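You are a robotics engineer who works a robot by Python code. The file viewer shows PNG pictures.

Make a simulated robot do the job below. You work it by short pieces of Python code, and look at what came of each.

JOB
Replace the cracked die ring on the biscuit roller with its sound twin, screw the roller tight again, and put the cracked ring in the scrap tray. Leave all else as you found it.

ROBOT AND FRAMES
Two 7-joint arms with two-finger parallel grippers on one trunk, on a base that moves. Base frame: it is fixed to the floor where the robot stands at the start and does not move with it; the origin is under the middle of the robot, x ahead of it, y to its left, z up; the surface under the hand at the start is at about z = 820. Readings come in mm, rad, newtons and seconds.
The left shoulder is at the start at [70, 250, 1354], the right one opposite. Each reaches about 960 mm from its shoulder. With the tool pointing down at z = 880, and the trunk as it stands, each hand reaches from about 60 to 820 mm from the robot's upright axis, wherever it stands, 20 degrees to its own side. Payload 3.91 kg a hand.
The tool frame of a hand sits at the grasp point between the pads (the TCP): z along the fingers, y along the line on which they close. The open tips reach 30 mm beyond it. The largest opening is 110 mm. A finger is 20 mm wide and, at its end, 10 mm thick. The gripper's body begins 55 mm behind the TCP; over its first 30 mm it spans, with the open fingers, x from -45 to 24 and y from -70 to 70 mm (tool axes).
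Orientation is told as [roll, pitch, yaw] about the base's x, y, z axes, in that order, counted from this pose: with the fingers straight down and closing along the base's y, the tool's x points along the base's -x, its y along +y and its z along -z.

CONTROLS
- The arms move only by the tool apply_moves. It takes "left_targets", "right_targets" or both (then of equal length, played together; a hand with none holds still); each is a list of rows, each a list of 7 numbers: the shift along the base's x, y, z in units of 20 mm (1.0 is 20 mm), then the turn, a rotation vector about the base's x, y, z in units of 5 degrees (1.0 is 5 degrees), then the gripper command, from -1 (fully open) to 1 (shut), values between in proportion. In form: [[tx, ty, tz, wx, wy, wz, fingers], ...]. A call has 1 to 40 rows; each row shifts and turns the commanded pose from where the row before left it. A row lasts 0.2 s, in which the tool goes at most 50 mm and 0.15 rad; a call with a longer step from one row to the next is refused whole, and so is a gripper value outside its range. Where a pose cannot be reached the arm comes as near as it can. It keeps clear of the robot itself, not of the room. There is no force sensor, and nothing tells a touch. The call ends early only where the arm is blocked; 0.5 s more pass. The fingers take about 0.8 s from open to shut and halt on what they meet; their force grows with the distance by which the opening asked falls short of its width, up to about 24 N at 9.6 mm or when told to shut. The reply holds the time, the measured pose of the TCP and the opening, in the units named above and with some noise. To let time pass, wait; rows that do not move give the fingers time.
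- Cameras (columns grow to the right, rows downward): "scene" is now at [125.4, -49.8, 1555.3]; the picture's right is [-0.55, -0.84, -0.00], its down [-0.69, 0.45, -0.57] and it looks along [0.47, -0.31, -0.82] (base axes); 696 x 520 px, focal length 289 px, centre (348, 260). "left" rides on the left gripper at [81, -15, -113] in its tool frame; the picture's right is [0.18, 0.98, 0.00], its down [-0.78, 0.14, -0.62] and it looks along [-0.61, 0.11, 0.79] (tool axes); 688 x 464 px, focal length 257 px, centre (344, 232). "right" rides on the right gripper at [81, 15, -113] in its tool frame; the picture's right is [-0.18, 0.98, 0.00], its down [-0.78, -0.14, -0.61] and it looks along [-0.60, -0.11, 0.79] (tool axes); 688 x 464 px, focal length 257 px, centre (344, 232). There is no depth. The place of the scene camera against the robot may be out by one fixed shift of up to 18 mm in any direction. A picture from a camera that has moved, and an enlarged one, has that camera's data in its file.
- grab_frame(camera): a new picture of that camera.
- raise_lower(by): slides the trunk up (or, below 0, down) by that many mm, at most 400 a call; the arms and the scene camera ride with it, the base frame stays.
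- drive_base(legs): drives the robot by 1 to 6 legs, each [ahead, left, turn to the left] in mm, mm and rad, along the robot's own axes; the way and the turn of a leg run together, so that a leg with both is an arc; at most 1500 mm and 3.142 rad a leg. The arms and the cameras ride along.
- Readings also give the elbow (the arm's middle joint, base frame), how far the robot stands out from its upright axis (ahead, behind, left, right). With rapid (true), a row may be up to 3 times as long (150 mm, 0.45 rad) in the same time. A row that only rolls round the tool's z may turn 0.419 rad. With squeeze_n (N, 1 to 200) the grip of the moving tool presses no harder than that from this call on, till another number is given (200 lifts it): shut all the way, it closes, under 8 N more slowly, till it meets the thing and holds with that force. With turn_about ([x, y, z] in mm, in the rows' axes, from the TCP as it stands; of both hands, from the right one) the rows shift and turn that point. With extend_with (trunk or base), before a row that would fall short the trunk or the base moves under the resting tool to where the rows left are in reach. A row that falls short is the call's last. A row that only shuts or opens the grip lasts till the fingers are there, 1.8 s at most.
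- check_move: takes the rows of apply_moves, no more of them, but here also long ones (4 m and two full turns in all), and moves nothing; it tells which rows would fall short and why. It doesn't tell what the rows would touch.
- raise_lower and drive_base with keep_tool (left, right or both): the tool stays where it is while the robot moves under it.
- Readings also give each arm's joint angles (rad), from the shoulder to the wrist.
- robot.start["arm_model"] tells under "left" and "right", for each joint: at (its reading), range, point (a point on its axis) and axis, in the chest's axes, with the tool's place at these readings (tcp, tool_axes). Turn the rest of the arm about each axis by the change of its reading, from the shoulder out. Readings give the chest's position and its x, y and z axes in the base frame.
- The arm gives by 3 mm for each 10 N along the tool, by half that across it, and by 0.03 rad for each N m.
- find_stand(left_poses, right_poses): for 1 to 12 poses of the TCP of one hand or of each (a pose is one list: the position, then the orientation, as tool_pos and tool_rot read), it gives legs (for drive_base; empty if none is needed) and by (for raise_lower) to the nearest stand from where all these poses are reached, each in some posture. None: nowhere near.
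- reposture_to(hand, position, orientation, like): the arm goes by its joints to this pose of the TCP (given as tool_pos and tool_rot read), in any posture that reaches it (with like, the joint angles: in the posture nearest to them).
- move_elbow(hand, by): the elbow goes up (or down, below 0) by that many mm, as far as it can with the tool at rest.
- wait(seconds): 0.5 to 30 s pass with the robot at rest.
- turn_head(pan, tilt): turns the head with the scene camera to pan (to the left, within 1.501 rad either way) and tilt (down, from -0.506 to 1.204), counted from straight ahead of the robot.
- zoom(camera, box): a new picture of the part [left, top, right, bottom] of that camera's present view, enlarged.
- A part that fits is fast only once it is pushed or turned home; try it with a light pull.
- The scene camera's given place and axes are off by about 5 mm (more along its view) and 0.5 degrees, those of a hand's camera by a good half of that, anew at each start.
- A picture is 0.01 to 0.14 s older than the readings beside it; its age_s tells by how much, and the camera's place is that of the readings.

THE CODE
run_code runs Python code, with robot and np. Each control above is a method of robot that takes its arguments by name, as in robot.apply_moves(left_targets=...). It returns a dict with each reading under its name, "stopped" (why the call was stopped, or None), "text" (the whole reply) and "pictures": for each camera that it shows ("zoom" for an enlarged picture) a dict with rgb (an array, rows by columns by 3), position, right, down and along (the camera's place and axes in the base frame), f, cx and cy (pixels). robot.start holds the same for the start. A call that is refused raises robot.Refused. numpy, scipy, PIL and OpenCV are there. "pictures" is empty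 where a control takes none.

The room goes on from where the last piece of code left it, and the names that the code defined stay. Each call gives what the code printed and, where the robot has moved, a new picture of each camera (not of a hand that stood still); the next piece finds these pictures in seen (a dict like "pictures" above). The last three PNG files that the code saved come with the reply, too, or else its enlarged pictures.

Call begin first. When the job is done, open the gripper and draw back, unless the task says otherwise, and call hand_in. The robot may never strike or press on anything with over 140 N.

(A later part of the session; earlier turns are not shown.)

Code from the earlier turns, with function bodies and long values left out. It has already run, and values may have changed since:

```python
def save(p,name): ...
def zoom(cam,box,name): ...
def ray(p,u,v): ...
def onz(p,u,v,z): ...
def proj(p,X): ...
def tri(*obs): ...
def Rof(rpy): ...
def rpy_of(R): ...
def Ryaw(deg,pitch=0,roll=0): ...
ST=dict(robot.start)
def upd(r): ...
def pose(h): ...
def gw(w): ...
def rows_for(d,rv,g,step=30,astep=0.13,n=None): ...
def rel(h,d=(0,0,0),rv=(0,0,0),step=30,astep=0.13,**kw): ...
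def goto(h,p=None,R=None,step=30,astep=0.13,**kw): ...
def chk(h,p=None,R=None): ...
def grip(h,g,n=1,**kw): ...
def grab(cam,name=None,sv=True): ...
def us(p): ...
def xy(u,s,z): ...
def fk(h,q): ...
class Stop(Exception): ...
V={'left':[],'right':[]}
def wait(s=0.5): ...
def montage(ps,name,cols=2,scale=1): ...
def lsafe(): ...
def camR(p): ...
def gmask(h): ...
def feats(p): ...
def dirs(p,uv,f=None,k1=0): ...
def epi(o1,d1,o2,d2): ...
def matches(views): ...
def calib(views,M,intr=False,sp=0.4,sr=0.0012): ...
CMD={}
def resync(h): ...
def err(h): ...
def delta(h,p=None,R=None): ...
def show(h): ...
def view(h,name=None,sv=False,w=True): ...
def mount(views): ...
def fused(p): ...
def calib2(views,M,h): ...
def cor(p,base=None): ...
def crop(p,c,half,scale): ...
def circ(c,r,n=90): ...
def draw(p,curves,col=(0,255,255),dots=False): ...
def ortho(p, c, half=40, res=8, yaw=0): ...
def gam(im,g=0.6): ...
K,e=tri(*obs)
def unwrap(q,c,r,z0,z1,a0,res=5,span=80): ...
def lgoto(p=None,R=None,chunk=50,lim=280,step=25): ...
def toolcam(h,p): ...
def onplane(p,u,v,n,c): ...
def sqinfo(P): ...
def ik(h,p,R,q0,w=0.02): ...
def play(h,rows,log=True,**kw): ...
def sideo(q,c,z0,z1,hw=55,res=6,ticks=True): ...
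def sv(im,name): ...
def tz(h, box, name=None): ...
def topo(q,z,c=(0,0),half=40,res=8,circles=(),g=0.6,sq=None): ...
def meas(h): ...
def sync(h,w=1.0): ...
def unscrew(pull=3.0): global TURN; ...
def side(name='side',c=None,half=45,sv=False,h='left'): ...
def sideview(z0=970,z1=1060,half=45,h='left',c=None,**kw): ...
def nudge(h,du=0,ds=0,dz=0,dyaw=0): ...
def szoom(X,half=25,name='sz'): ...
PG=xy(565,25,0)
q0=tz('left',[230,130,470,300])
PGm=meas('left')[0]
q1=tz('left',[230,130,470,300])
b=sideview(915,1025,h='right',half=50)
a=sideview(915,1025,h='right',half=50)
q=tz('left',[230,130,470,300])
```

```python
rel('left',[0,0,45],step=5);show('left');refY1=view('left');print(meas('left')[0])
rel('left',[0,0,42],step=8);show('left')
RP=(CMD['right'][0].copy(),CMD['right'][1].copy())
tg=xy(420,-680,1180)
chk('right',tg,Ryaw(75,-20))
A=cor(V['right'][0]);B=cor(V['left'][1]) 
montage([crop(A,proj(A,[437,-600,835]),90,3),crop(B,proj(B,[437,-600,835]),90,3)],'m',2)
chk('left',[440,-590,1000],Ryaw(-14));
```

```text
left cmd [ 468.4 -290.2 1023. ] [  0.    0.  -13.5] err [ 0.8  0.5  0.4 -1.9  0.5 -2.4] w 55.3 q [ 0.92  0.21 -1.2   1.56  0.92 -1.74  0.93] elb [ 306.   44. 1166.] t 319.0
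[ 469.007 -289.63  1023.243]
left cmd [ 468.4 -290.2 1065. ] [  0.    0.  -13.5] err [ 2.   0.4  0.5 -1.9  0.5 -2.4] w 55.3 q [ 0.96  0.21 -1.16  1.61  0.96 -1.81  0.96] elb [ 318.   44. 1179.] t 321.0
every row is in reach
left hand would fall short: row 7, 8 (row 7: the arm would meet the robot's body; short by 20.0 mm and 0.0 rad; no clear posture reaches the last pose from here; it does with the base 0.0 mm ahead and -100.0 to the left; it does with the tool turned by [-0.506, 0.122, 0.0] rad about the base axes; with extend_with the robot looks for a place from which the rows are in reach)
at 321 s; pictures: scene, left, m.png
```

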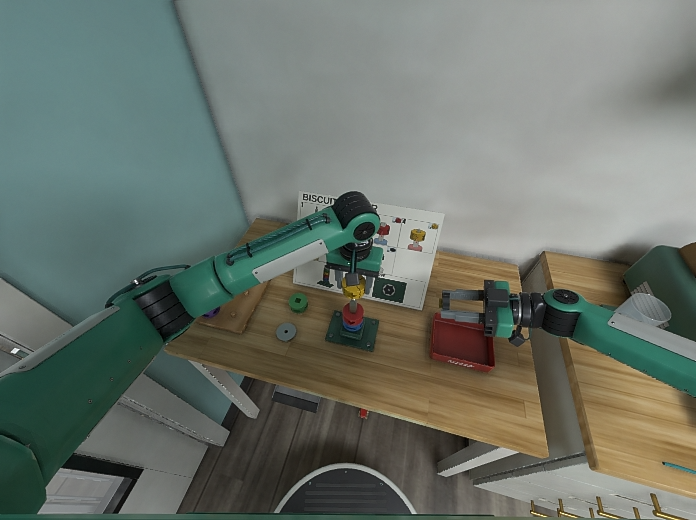

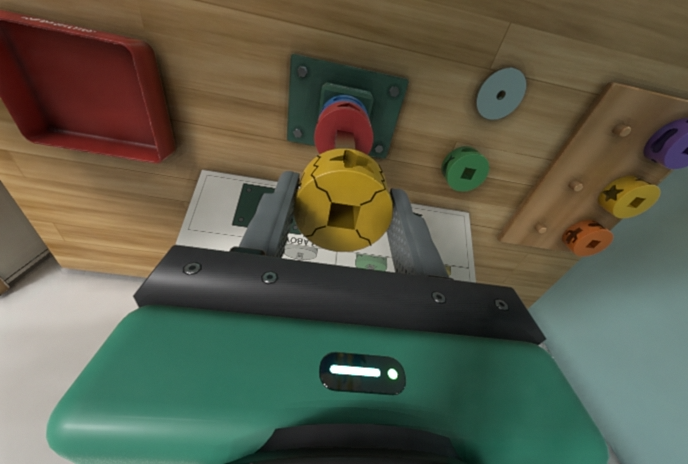

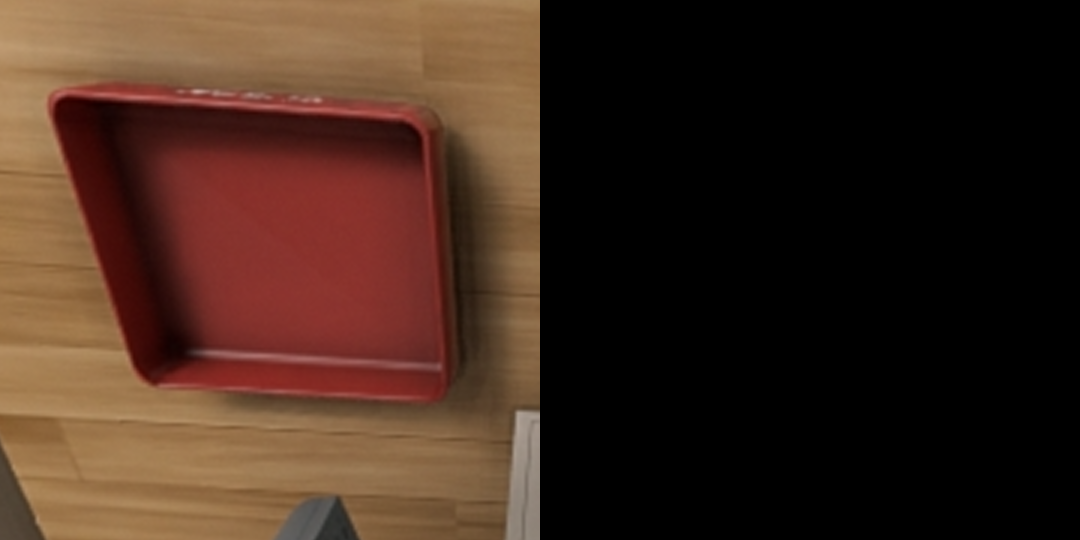

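```python
goto('right',tg,Ryaw(75,-20));show('right')
pv=cor(view('left'))
Ac=crop(A,proj(A,[437,-600,835]),90,3)
for a,b in [((436,112),(143,43)),((446,398),(170,158)),((143,382),(20,144))]:
    X,e=tri((Ac,*a),(pv,*b));print(X,us(X),e)
print(us(onz(Ac,52,95,850)))
print(tri((Ac,188,354),(pv,47,129)))
for p_ in ([440,-590,1060],[440,-590,900],[445,-570,865]): chk('left',p_,Ryaw(-14))
szoom([430,-600,835],45)
```

```text
right cmd [ 230.3 -765.2 1180. ] [ -0. -20.  75.] err [-1.3 -1.4 -1.4  5.   3.5  3.7] w 40.6 q [ 0.48  2.12 -1.01  2.22  2.16 -0.82 -1.37] elb [ -88. -870. 1576.] t 324.6
[ 386.917 -495.632  843.842] [ 501.635 -378.955  843.842] [0.1, 0.1]
[ 516.324 -535.294  833.057] [ 636.875 -383.883  833.057] [1.5, 1.5]
[ 466.918 -660.357  884.529] [ 621.415 -517.44   884.529] [2.6, 2.6]
[ 507.601 -539.535  850.   ]
(array([ 462.09 , -648.052,  857.77 ]), [0.5, 0.5])
left hand would fall short: row 7, 8 (row 7: joint 2 at its end (1 is at the shoulder); short by 10.0 mm and 0.0 rad; no clear posture reaches the last pose from here; it does with the base 0.0 mm ahead and -100.0 to the left; it does with the tool turned by [-0.262, 0.07, 0.0] rad about the base axes; with extend_with the robot looks for a place from which the rows are in reach)
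left hand would fall short: row 7, 8, 9 (row 7: the arm would meet the robot's body; short by 10.0 mm and 0.0 rad; no clear posture reaches the last pose from here; it does with the base 71.0 mm ahead and -71.0 to the left; with extend_with the robot looks for a place from which the rows are in reach)
left hand would fall short: row 7, 8, 9 (row 7: the arm would meet the robot's body; short by 18.0 mm and 0.0 rad; no clear posture reaches the last pose from here; it does with the base 71.0 mm ahead and -71.0 to the left; with extend_with the robot looks for a place from which the rows are in reach)
at 325 s; pictures: scene, right, sz.png
```

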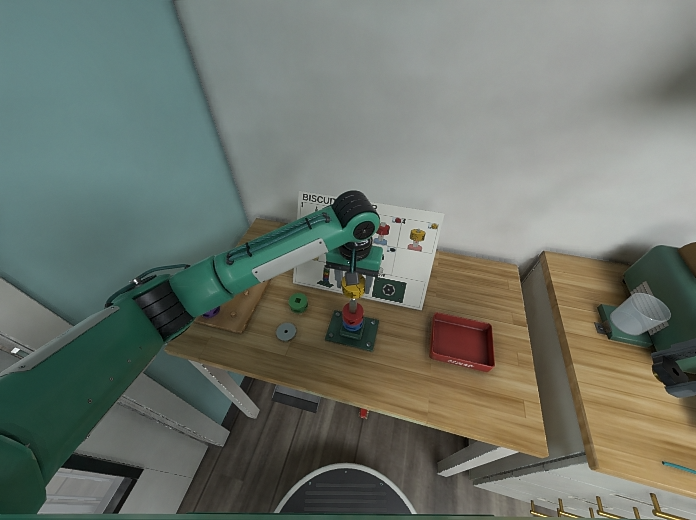

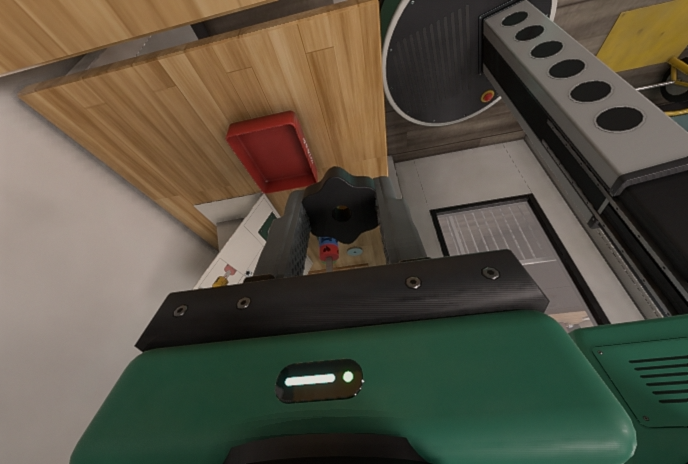

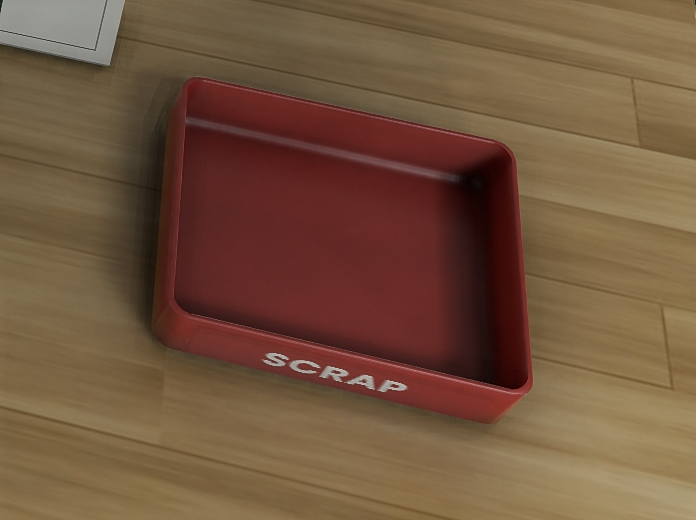

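```python
rel('left',[0,0,15],step=15)
r=upd(robot.drive_base(legs=[[0,0,-0.26]]));print(r['text']);wait(0.5)
for h in('left','right'): resync(h);sync(h)
show('left');show('right')
PT=xy(570,-450,0);print(PT)
chk('left',PT+[0,0,1000],Ryaw(-14));chk('left',PT+[0,0,860],Ryaw(-14))
```

```text
time_s: 327.1
left_tool_pos: [447.1, -429.8, 1078.7]
left_tool_rot: [-0.002, -0.001, -0.498]
left_width: 55.3
left_joint angles: [1.019, 0.222, -1.204, 1.618, 1.03, -1.789, 0.993]
left_elbow: [397.3, -68.6, 1199.6]
right_tool_pos: [91.5, -827.1, 1178.4]
right_tool_rot: [0.004, -0.35, 1.049]
right_width: 40.6
right_joint angles: [0.48, 2.114, -1.011, 2.225, 2.155, -0.817, -1.37]
right_elbow: [-242.2, -847.6, 1574.8]
trunk travel left (down, up): [-836.0, 104.0]
robot x, y, heading: [-79.1, -273.6, -0.258]
stands out: [600.0, 290.0, 392.0, 678.0]
chest position: [-76.0, -274.1, 1400.0]
chest axes: [[0.9668, -0.2555, -0.0033], [0.2555, 0.9668, 0.0012], [0.0029, -0.002, 1.0]]
head pan, tilt: [0.0, 0.85]
left cmd [ 445.7 -431.6 1079.9] [ -0.1   0.  -28.6] err [ 0.1 -0.3  0.2 -0.   1.1 -0. ] w 55.3 q [ 1.02  0.22 -1.21  1.62  1.03 -1.79  0.99] elb [ 397.  -69. 1200.] t 327.6
right cmd [  90.  -829.1 1177.8] [  0.1 -20.1  60.2] err [ 0.3  0.4 -0.3  1.4  1.  -1.2] w 40.6 q [ 0.48  2.11 -1.01  2.22  2.15 -0.82 -1.37] elb [-242. -848. 1575.] t 327.6
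[ 434.52 -581.76    0.  ]
every row is in reach
every row is in reach
at 328 s; pictures: scene, right, left
```

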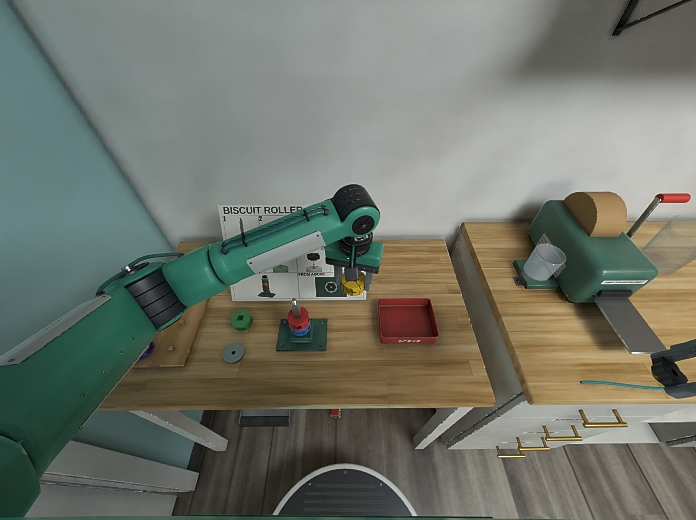

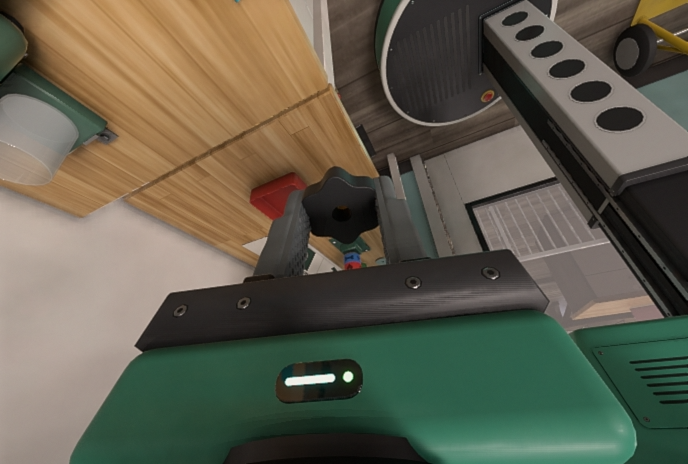

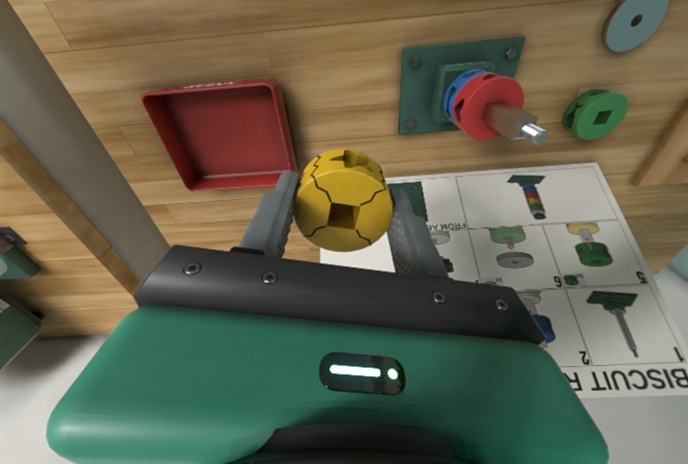

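```python
def segd(P,a,b):
    t=np.clip((P-a)@(b-a)/((b-a)@(b-a)),0,1);return np.linalg.norm(P-a-t*(b-a))
def fclear(h='left'):
    t,R,pts=fk(h,ST[h+'_joint angles']);return round(segd(np.array([K[0],K[1],1008]),pts[3],pts[5]))
PT=xy(570,-455,0)
goto('left',PT+[0,0,1040],Ryaw(-14),step=20);show('left');print(fclear())
for z in (980,930,900):
    goto('left',PT+[0,0,z],None,step=15);show('left');c=fclear();print(c)
    if c<110: break
pv2=cor(view('left'));sync('left',0.7)
```

```text
left cmd [ 433.2 -586.6 1040. ] [  0.   0. -14.] err [ 3.   0.1  0.7  3.9 -1.   4.3] w 55.3 q [ 1.04 -0.18 -1.25  1.1   0.92 -1.66  1.17] elb [ 358. -217. 1211.] t 329.9
229
left cmd [ 433.2 -586.6  980. ] [  0.   0. -14.] err [ 1.8  0.2  0.7 -1.5 -1.7 -0.7] w 55.3 q [ 0.98 -0.19 -1.28  1.    0.87 -1.56  1.12] elb [ 343. -225. 1187.] t 331.2
208
left cmd [ 433.2 -586.6  930. ] [  0.   0. -14.] err [ 0.9  0.8  0.3 -1.   0.2 -0.7] w 55.3 q [ 0.93 -0.22 -1.3   0.89  0.83 -1.46  1.07] elb [ 326. -231. 1174.] t 332.3
194
left cmd [ 433.2 -586.6  900. ] [  0.   0. -14.] err [ 1.3  1.2  0.2 -1.5 -1.7 -0.7] w 55.3 q [ 0.9  -0.25 -1.31  0.8   0.81 -1.4   1.04] elb [ 313. -240. 1165.] t 333.1
190
at 334 s; pictures: scene, left
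```

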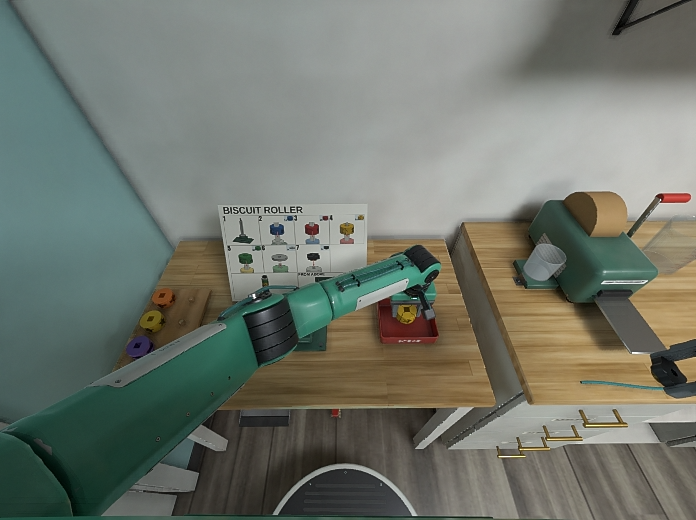

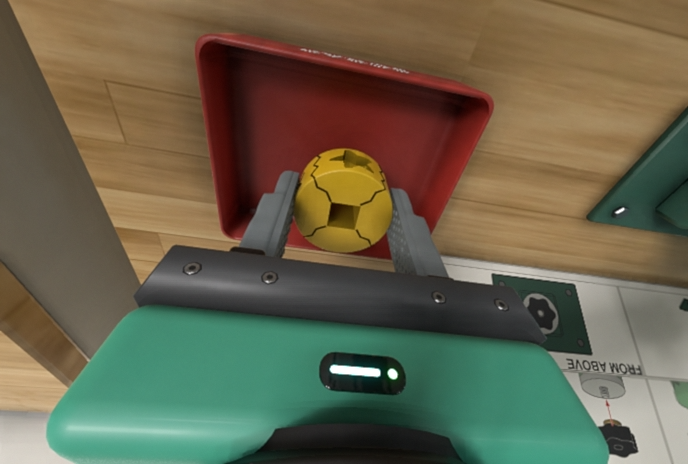

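```python
goto('left',PT+[0,0,870],None,step=10);wait(0.5);sync('left',0.5)
for z in (864,861,859,857,855):
    goto('left',PT+[0,0,z],None,step=3);m=meas('left')[0];print(z,m)
    if m[2]-z>2.0: break
show('left')
```

```text
864 [ 432.229 -587.416  864.014]
861 [ 432.663 -587.213  861.876]
859 [ 431.143 -588.885  859.809]
857 [ 430.946 -588.758  859.81 ]
left cmd [ 433.2 -586.6  857. ] [  0.  -0. -14.] err [-2.3 -2.   2.7 -1.4 -1.2 -1.4] w 55.3 q [ 0.87 -0.31 -1.31  0.64  0.79 -1.3   0.98] elb [ 298. -259. 1163.] t 338.2
at 338 s; pictures: scene, left
```

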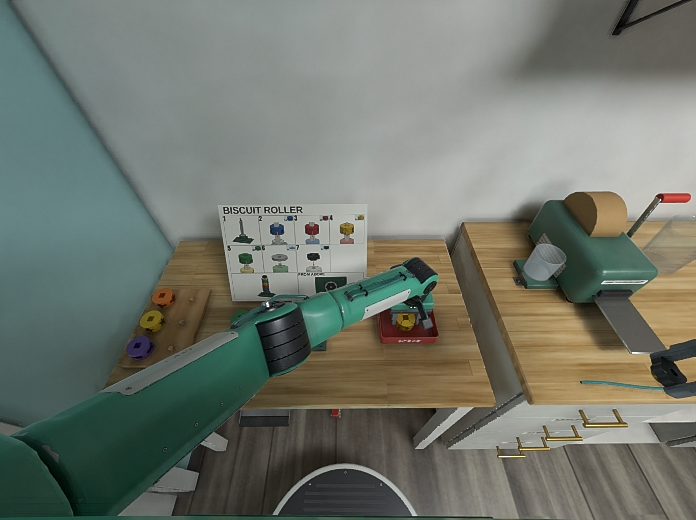

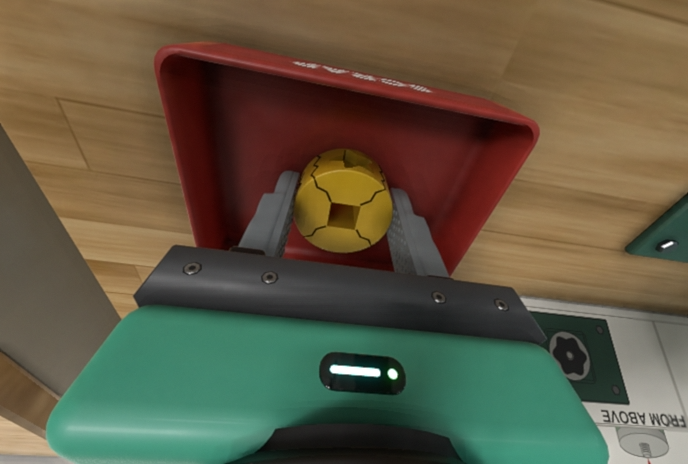

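```python
rel('left',[0,0,2]);grip('left',gw(76))
rel('left',[0,0,60],step=15);rel('left',[0,0,160],step=30)
goto('left',[446,-431,1080],Ryaw(-28.5),step=25);show('left');grab('left','t1')
r=upd(robot.drive_base(legs=[[0,0,0.26]]));wait(0.5);print(ST['robot x, y, heading'])
for h in('left','right'): resync(h);sync(h)
show('left');show('right')
pv=cor(view('left'));q=cor(zoom('left',[270,70,420,210],'t2'),V['left'][-1])
sv(draw(q,[circ([K[0],K[1],1007.5],4,12),circ([K[0],K[1],930],28)],dots=True)['rgb'],'t2')
```

```text
left cmd [ 446. -431. 1080.] [  0.    0.  -28.5] err [-3.1 -1.7  0.8 -5.3  0.6  3.4] w 76.2 q [ 1.01  0.21 -1.19  1.62  1.02 -1.8   1.  ] elb [ 398.  -66. 1197.] t 344.4
[-79.7, -274.4, 0.001]
left cmd [ 467.5 -292.3 1081. ] [ -0.1  -0.  -13.6] err [-0.1 -0.6 -0.  -1.5  0.5 -0.5] w 76.2 q [ 1.01  0.22 -1.19  1.62  1.02 -1.8   1.  ] elb [ 328.   49. 1196.] t 346.6
right cmd [ 228.6 -766.5 1178.5] [  0.2 -20.2  75. ] err [ 0.5  0.5  0.3  1.5 -0.5 -0.4] w 40.6 q [ 0.48  2.12 -1.01  2.22  2.16 -0.82 -1.37] elb [ -89. -872. 1576.] t 346.6
at 347 s; pictures: scene, right, left, t1.png, t2.png
```

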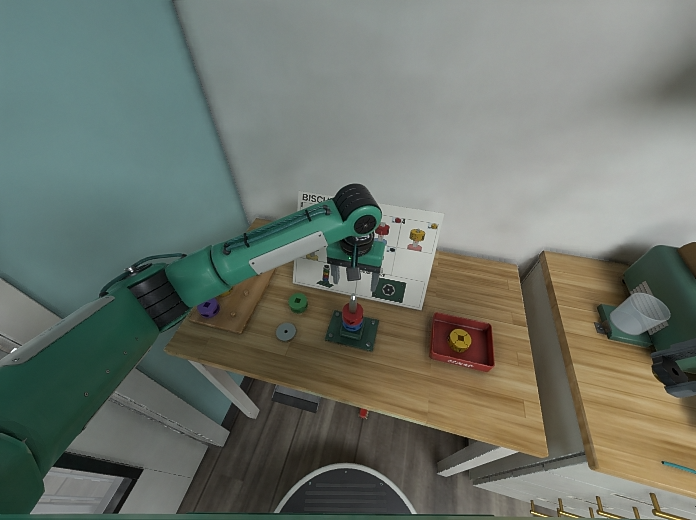

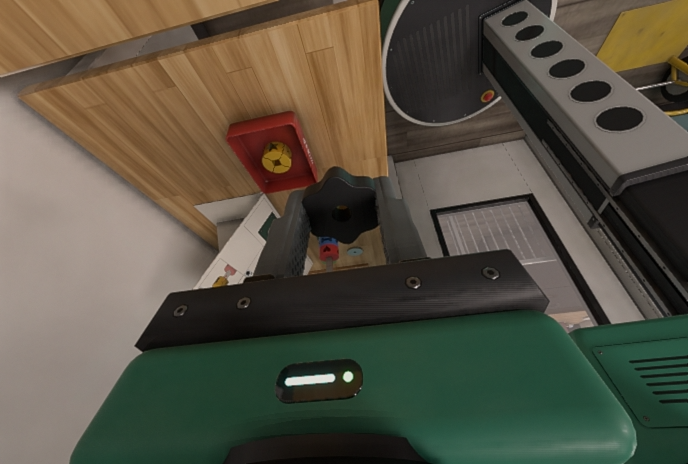

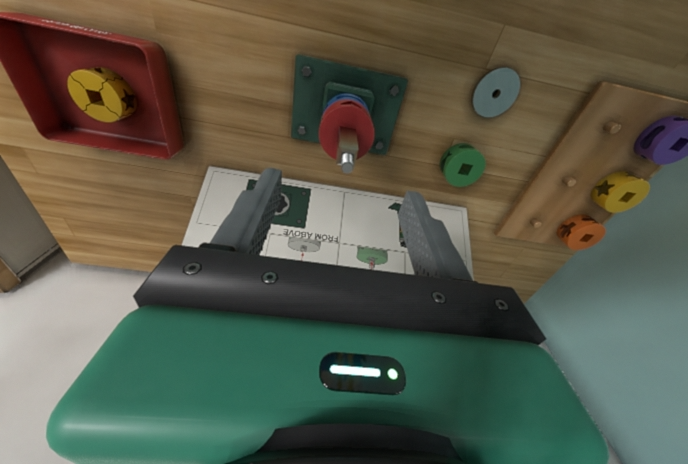

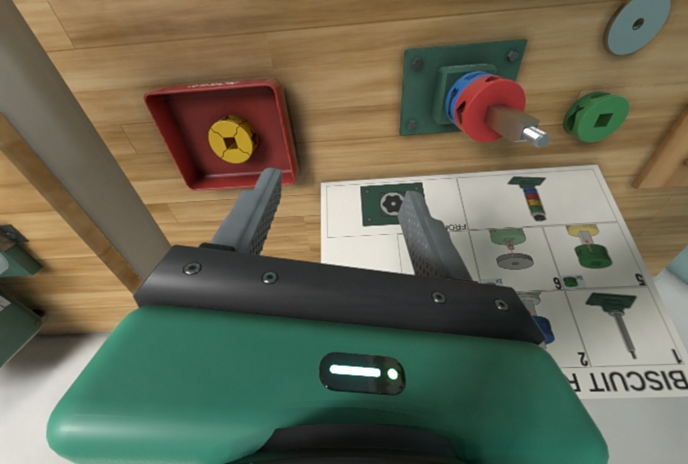

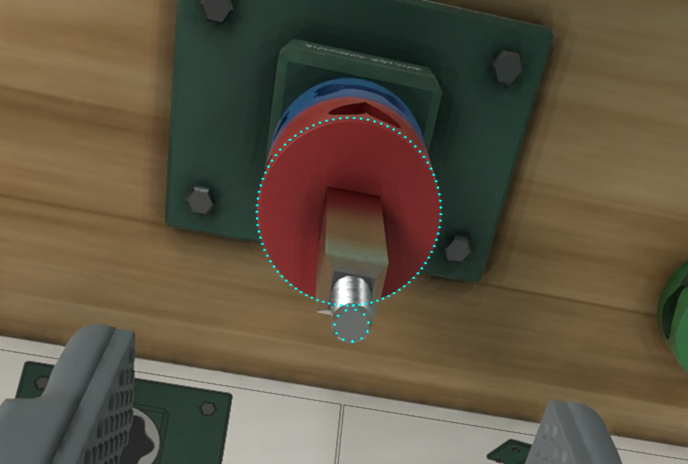

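```python
chk('right',RP[0],RP[1])
goto('right',RP[0],RP[1],step=25);show('right')
lgoto([560,-130,1040],Ryaw(-13.5),chunk=60,lim=285);show('left')
lgoto([595,20,970],None,chunk=40,lim=280);show('left')
Y=np.array([606.2,121.8,860.5])
lgoto([Y[0],Y[1],925],None,chunk=30,lim=280);wait(0.5);sync('left',0.7);show('left')
goto('left',[Y[0],Y[1],902],Ryaw(-13.5),step=8);wait(0.5);m=meas('left')[0];print(m);show('left')
q=tz('left',[240,110,460,270]);sv(topo(q,860.5-m[2],circles=(28,),half=40),'m')
```

```text
every row is in reach
right cmd [ 411.3 -508.3 1060. ] [  0. -75.  75.] err [ 1.5 -1.1  1.1  0.8  3.   2.6] w 40.6 q [ 0.38  1.14 -0.9   1.85  2.57 -0.65 -1.74] elb [  69. -878. 1237.] t 351.0
elbow s 213
left cmd [ 560. -130. 1040.] [  0.    0.  -13.5] err [ 1.4 -0.6 -1.5 -2.9  0.7 -2.4] w 76.2 q [ 1.    0.46 -1.13  1.46  1.04 -1.65  0.62] elb [ 302.  140. 1209.] t 355.4
elbow s 255
left cmd [595.  20. 970.] [  0.    0.  -13.5] err [ 1.5  1.5 -0.4 -2.9  0.7 -2.4] w 76.2 q [ 0.94  0.61 -1.1   1.24  1.07 -1.47  0.29] elb [ 266.  193. 1207.] t 360.7
elbow s 269
left cmd [606.4 123.3 924.8] [ -0.1  -0.  -13.6] err [ 0.5  0.9  0.1 -1.5  0.9 -1.1] w 76.2 q [ 0.91  0.65 -1.08  1.02  1.11 -1.34  0.05] elb [ 253.  210. 1210.] t 364.7
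[607.491 121.78  902.817]
left cmd [606.2 121.8 902. ] [  0.    0.  -13.5] err [ 1.5 -0.3  0.3 -2.9  0.7 -2.4] w 76.2 q [ 0.89  0.62 -1.09  0.96  1.1  -1.31  0.02] elb [ 258.  200. 1196.] t 366.1
at 366 s; pictures: scene, right, left, m.png
```

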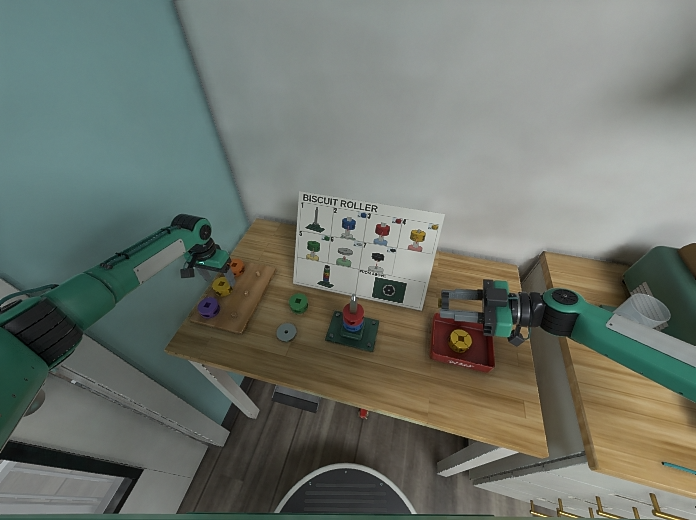

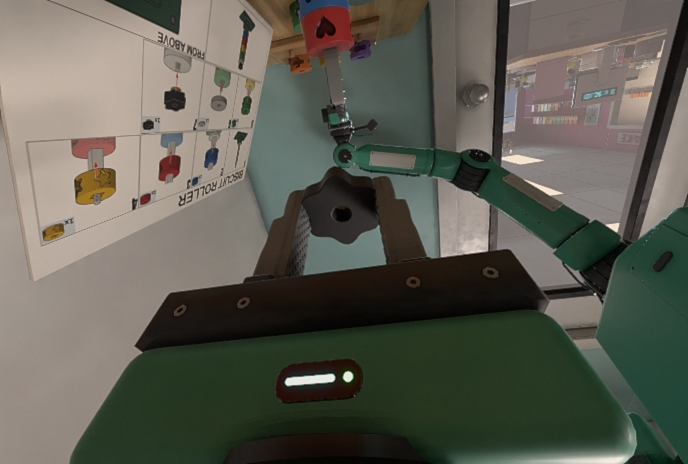

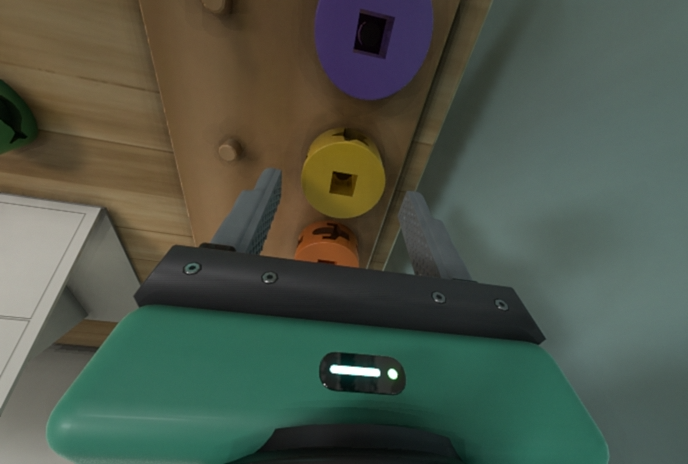

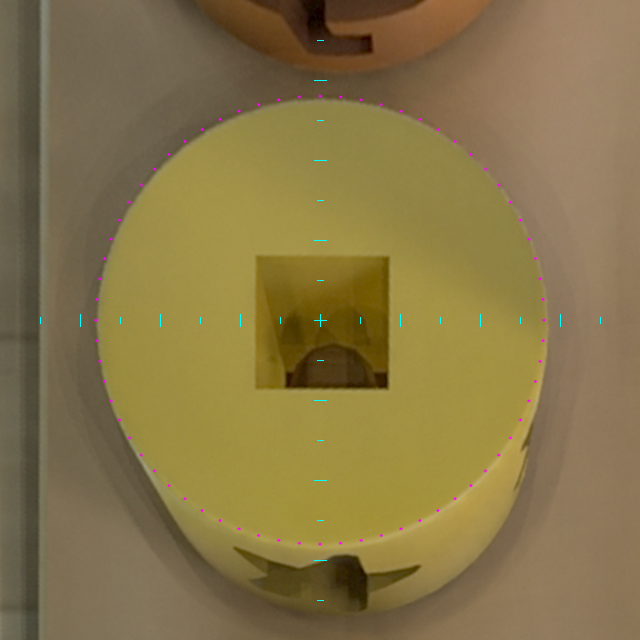

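```python
nudge('left',-0.3,-0.3,0)
rel('left',[0,0,-36],step=8);wait(0.5);m=meas('left')[0];print(m);show('left');print(us(ST['left_elbow']))
q=tz('left',[230,130,470,300]);sv(topo(q,-6,circles=(28,),half=40),'m')
```

```text
[606.884 121.658 864.121]
left cmd [605.8 121.6 866. ] [  0.    0.  -13.5] err [ 1.1 -0.5 -2.7 -2.9  0.7 -2.4] w 76.2 q [ 0.87  0.57 -1.08  0.85  1.09 -1.24 -0.02] elb [ 261.  179. 1183.] t 369.2
[ 206.06   240.593 1182.8  ]
at 369 s; pictures: scene, left, m.png
```

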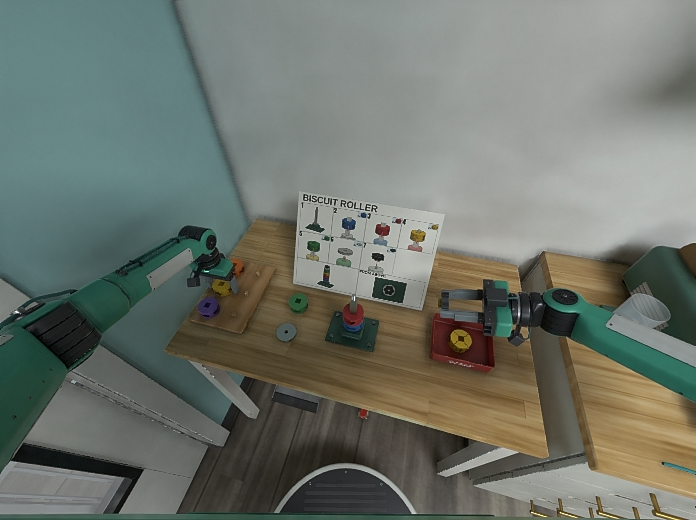

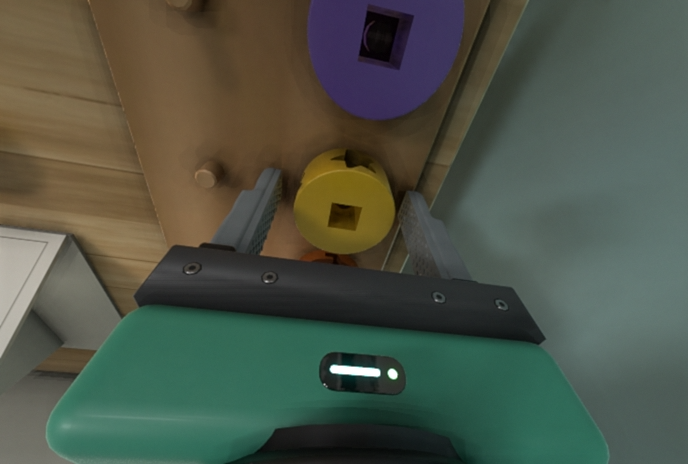

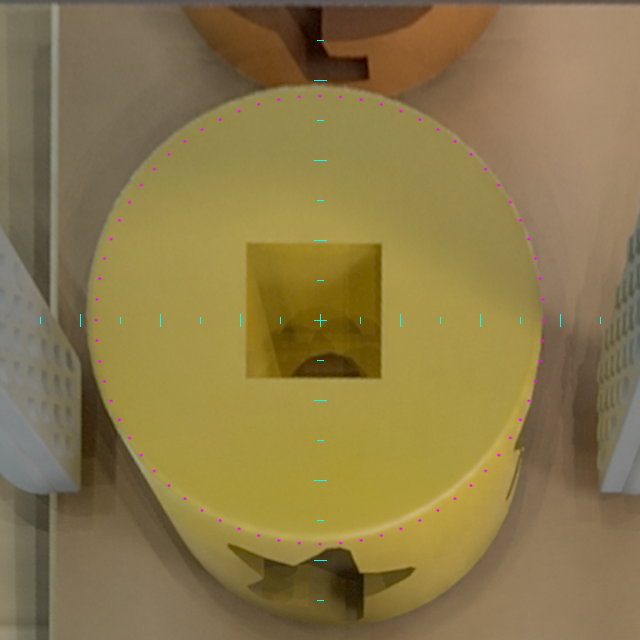

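```python
nudge('left',0,0.5,1.5)
grip('left',1.0);show('left');print(meas('left')[0]);q0=tz('left',[230,130,470,300])
rel('left',[0,0,20],step=4);rel('left',[0,0,30],step=10);show('left');print(us(ST['left_elbow']))
q=tz('left',[230,130,470,300])
lgoto([585,-20,960],None,chunk=30,lim=285);show('left')
montage([topo(q0,-6,circles=(28,),half=35),topo(q,-6,circles=(28,),half=35)],'m',2)
```

```text
left cmd [606.  122.1 867.5] [  0.    0.  -13.5] err [ 1.3 -0.2 -0.4 -0.5  2.2 -2.4] w 54.8 q [ 0.87  0.57 -1.08  0.85  1.09 -1.25 -0.02] elb [ 262.  179. 1186.] t 371.2
[607.691 121.785 867.193]
left cmd [606.  122.1 917.5] [  0.    0.  -13.5] err [ 1.  -0.8  0.  -1.5  2.4 -2.4] w 54.8 q [ 0.91  0.65 -1.1   1.01  1.11 -1.34  0.05] elb [ 258.  207. 1203.] t 373.5
[ 195.719  266.912 1203.2  ]
elbow s 242
left cmd [585. -20. 960.] [  0.    0.  -13.5] err [ 0.7 -0.5  1.2  1.4  1.7 -2.4] w 54.8 q [ 0.93  0.57 -1.13  1.28  1.05 -1.47  0.38] elb [ 273.  177. 1198.] t 377.5
at 378 s; pictures: scene, left, m.png
```

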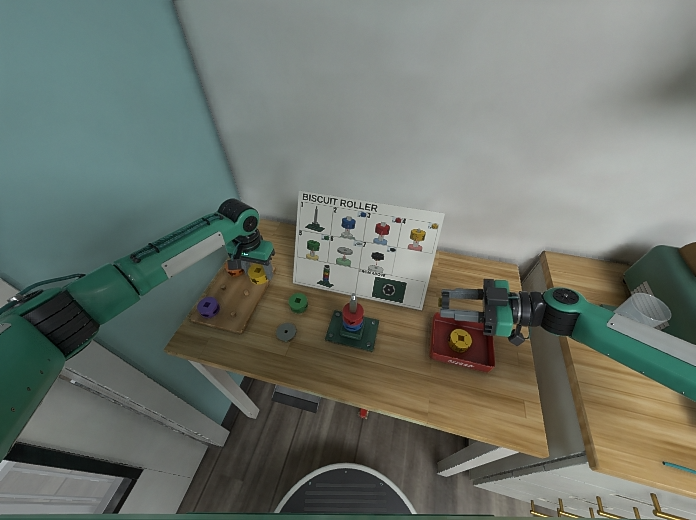

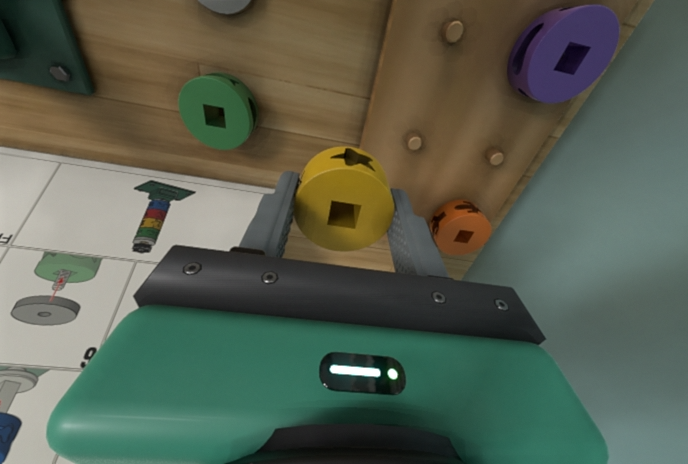

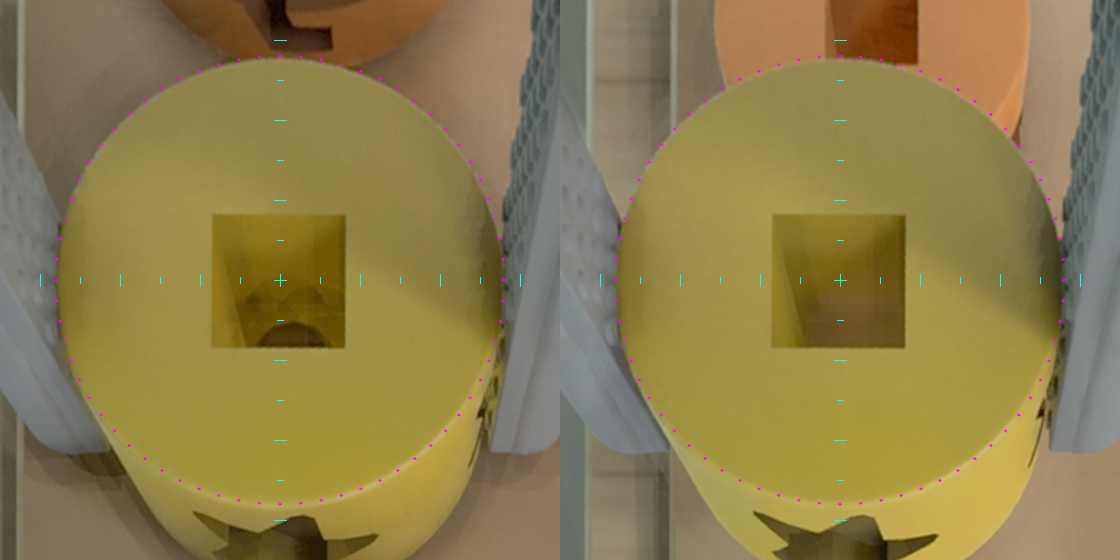

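```python
lgoto([555,-130,1065],None,chunk=50,lim=285)
lgoto([K[0],K[1],1065],Ryaw(-13.5),chunk=70);wait(0.5);sync('left',0.7)
goto('left',[K[0],K[1],1049],Ryaw(-13.5),step=6);wait(0.5);m=meas('left')[0];print(m);show('left')
a=sideview(950,1050,h='right',half=48);q=tz('left',[230,60,470,260])
montage([a,topo(q,930-m[2],circles=(28,),half=35)],'m',2)
```

```text
elbow s 222
elbow s 126
[ 468.537 -289.64  1048.836]
left cmd [ 469.9 -289.5 1049. ] [  0.    0.  -13.5] err [-1.6 -0.6 -0.5  2.9 -4.8 -2.4] w 54.8 q [ 0.97  0.22 -1.21  1.6   0.97 -1.76  0.97] elb [ 319.   46. 1182.] t 386.3
at 386 s; pictures: scene, left, m.png
```

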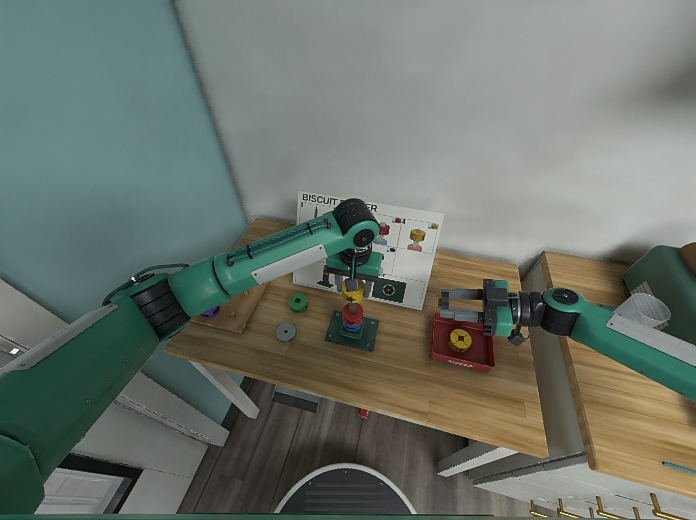

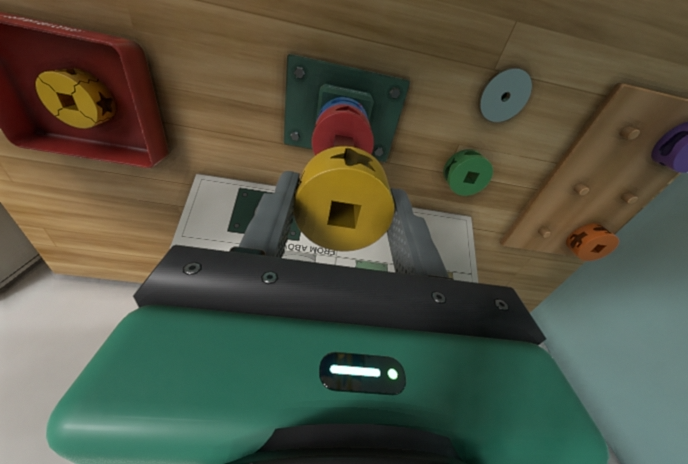

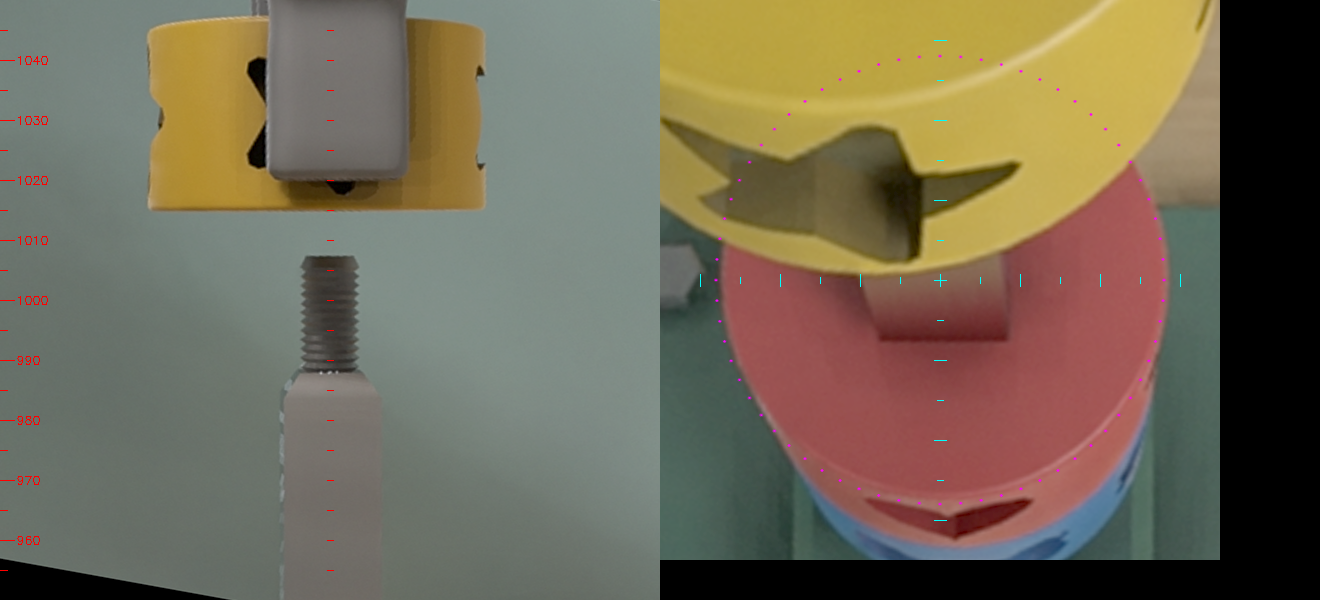

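```python
nudge('left',2.2,-0.4,0)
rel('left',[0,0,-23],step=5);wait(0.5);m=meas('left')[0];print(m);show('left')
a=sideview(950,1050,h='right',half=48);q=tz('left',[230,60,470,280])
montage([a,topo(q,930-m[2],circles=(28,),half=35),topo(q,-6,circles=(28,),half=35)],'m',3)
```

```text
[ 471.028 -289.966 1025.584]
left cmd [ 471.9 -290.5 1026. ] [  0.    0.  -13.5] err [-1.4  0.3 -0.8  2.9 -4.8 -2.4] w 54.8 q [ 0.96  0.22 -1.24  1.56  0.96 -1.71  0.96] elb [ 314.   45. 1175.] t 389.4
at 389 s; pictures: scene, left, m.png
```

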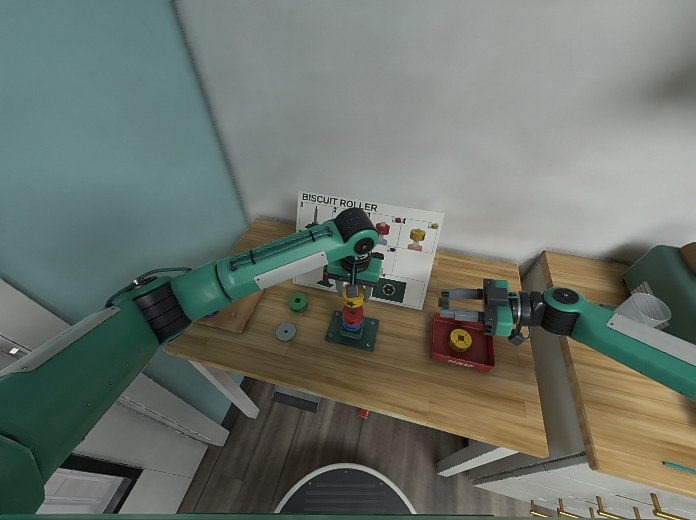

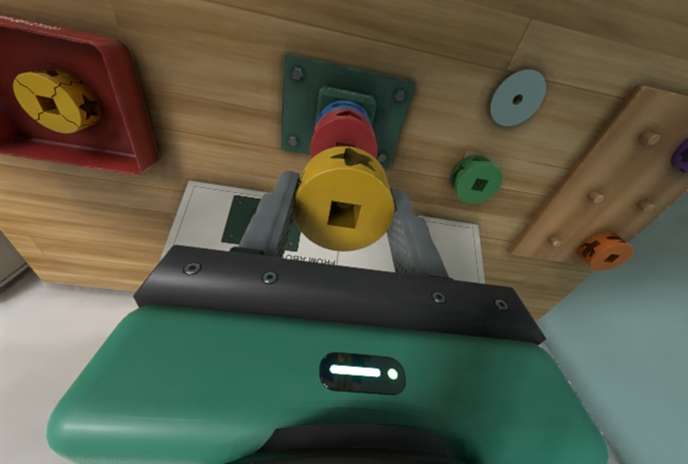

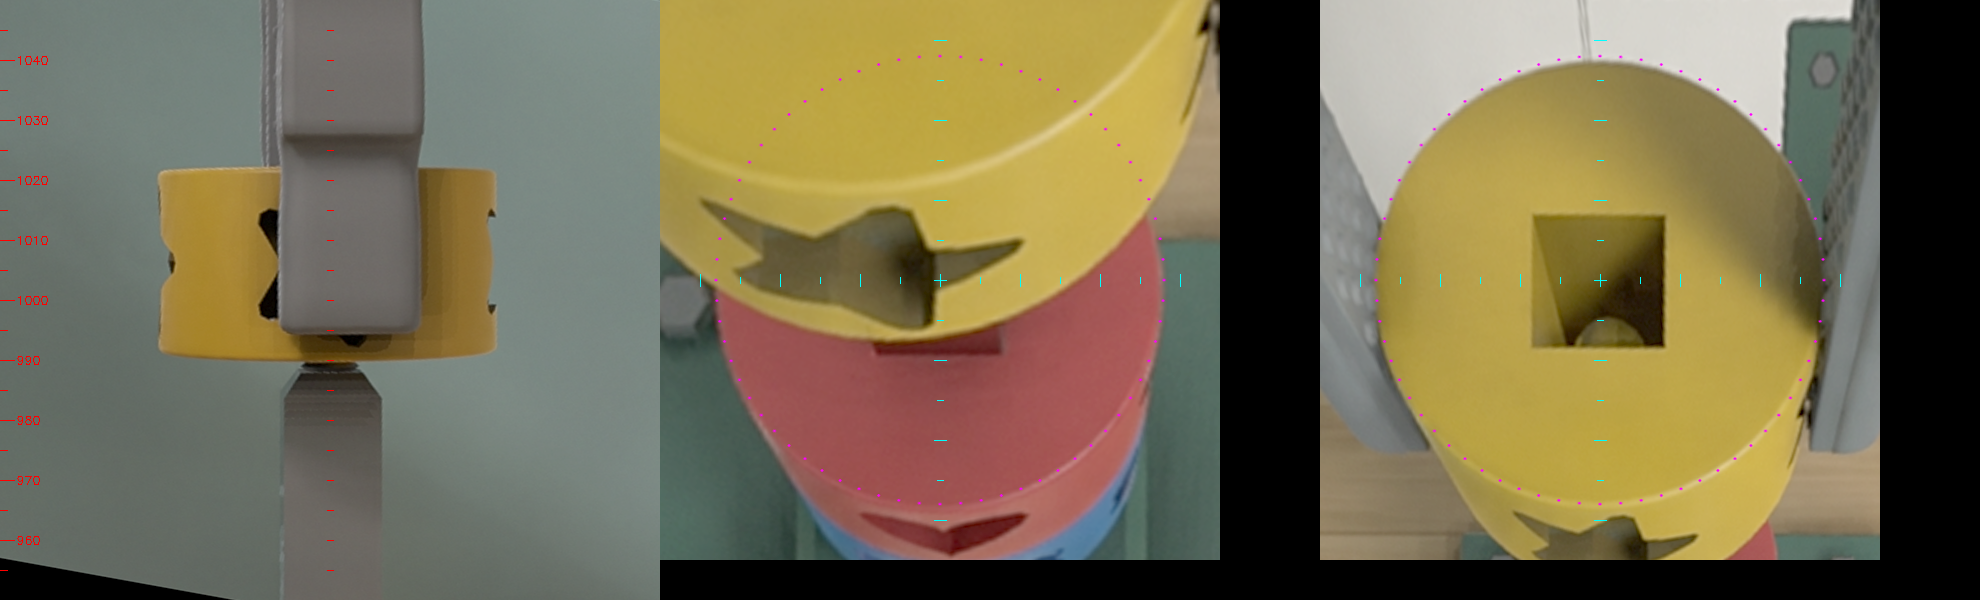

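```python
def descend(h,zs,tol=2.6):
    off=None
    for z in zs:
        rel(h,[0,0,z-CMD[h][0][2]],step=3);m=meas(h)[0];lag=m[2]-CMD[h][0][2];print(z,m.round(1),round(lag,1))
        if lag>tol: print('lag');return False
    return True
nudge('left',0.3,0,0)
ok=descend('left',[1021,1017,1013,1008,1002,995,987,979,972,968])
a=sideview(915,1025,h='right',half=50);q=tz('left',[230,130,470,300])
montage([a,topo(q,-6,circles=(28,),half=35)],'m',2)
```

```text
1021 [ 471.2 -290.1 1020.8] -0.2
1017 [ 471.6 -290.2 1017.7] 0.7
1013 [ 470.8 -290.  1013.3] 0.3
1008 [ 471.6 -289.5 1008.4] 0.4
1002 [ 471.8 -290.7 1004.1] 2.1
995 [ 471.6 -290.2  995.4] 0.4
987 [ 471.3 -290.4  987.8] 0.8
979 [ 470.4 -290.9  979.9] 0.9
972 [ 471.2 -290.   971.9] -0.1
968 [ 471.1 -290.1  968.9] 0.9
at 398 s; pictures: scene, left, m.png
```

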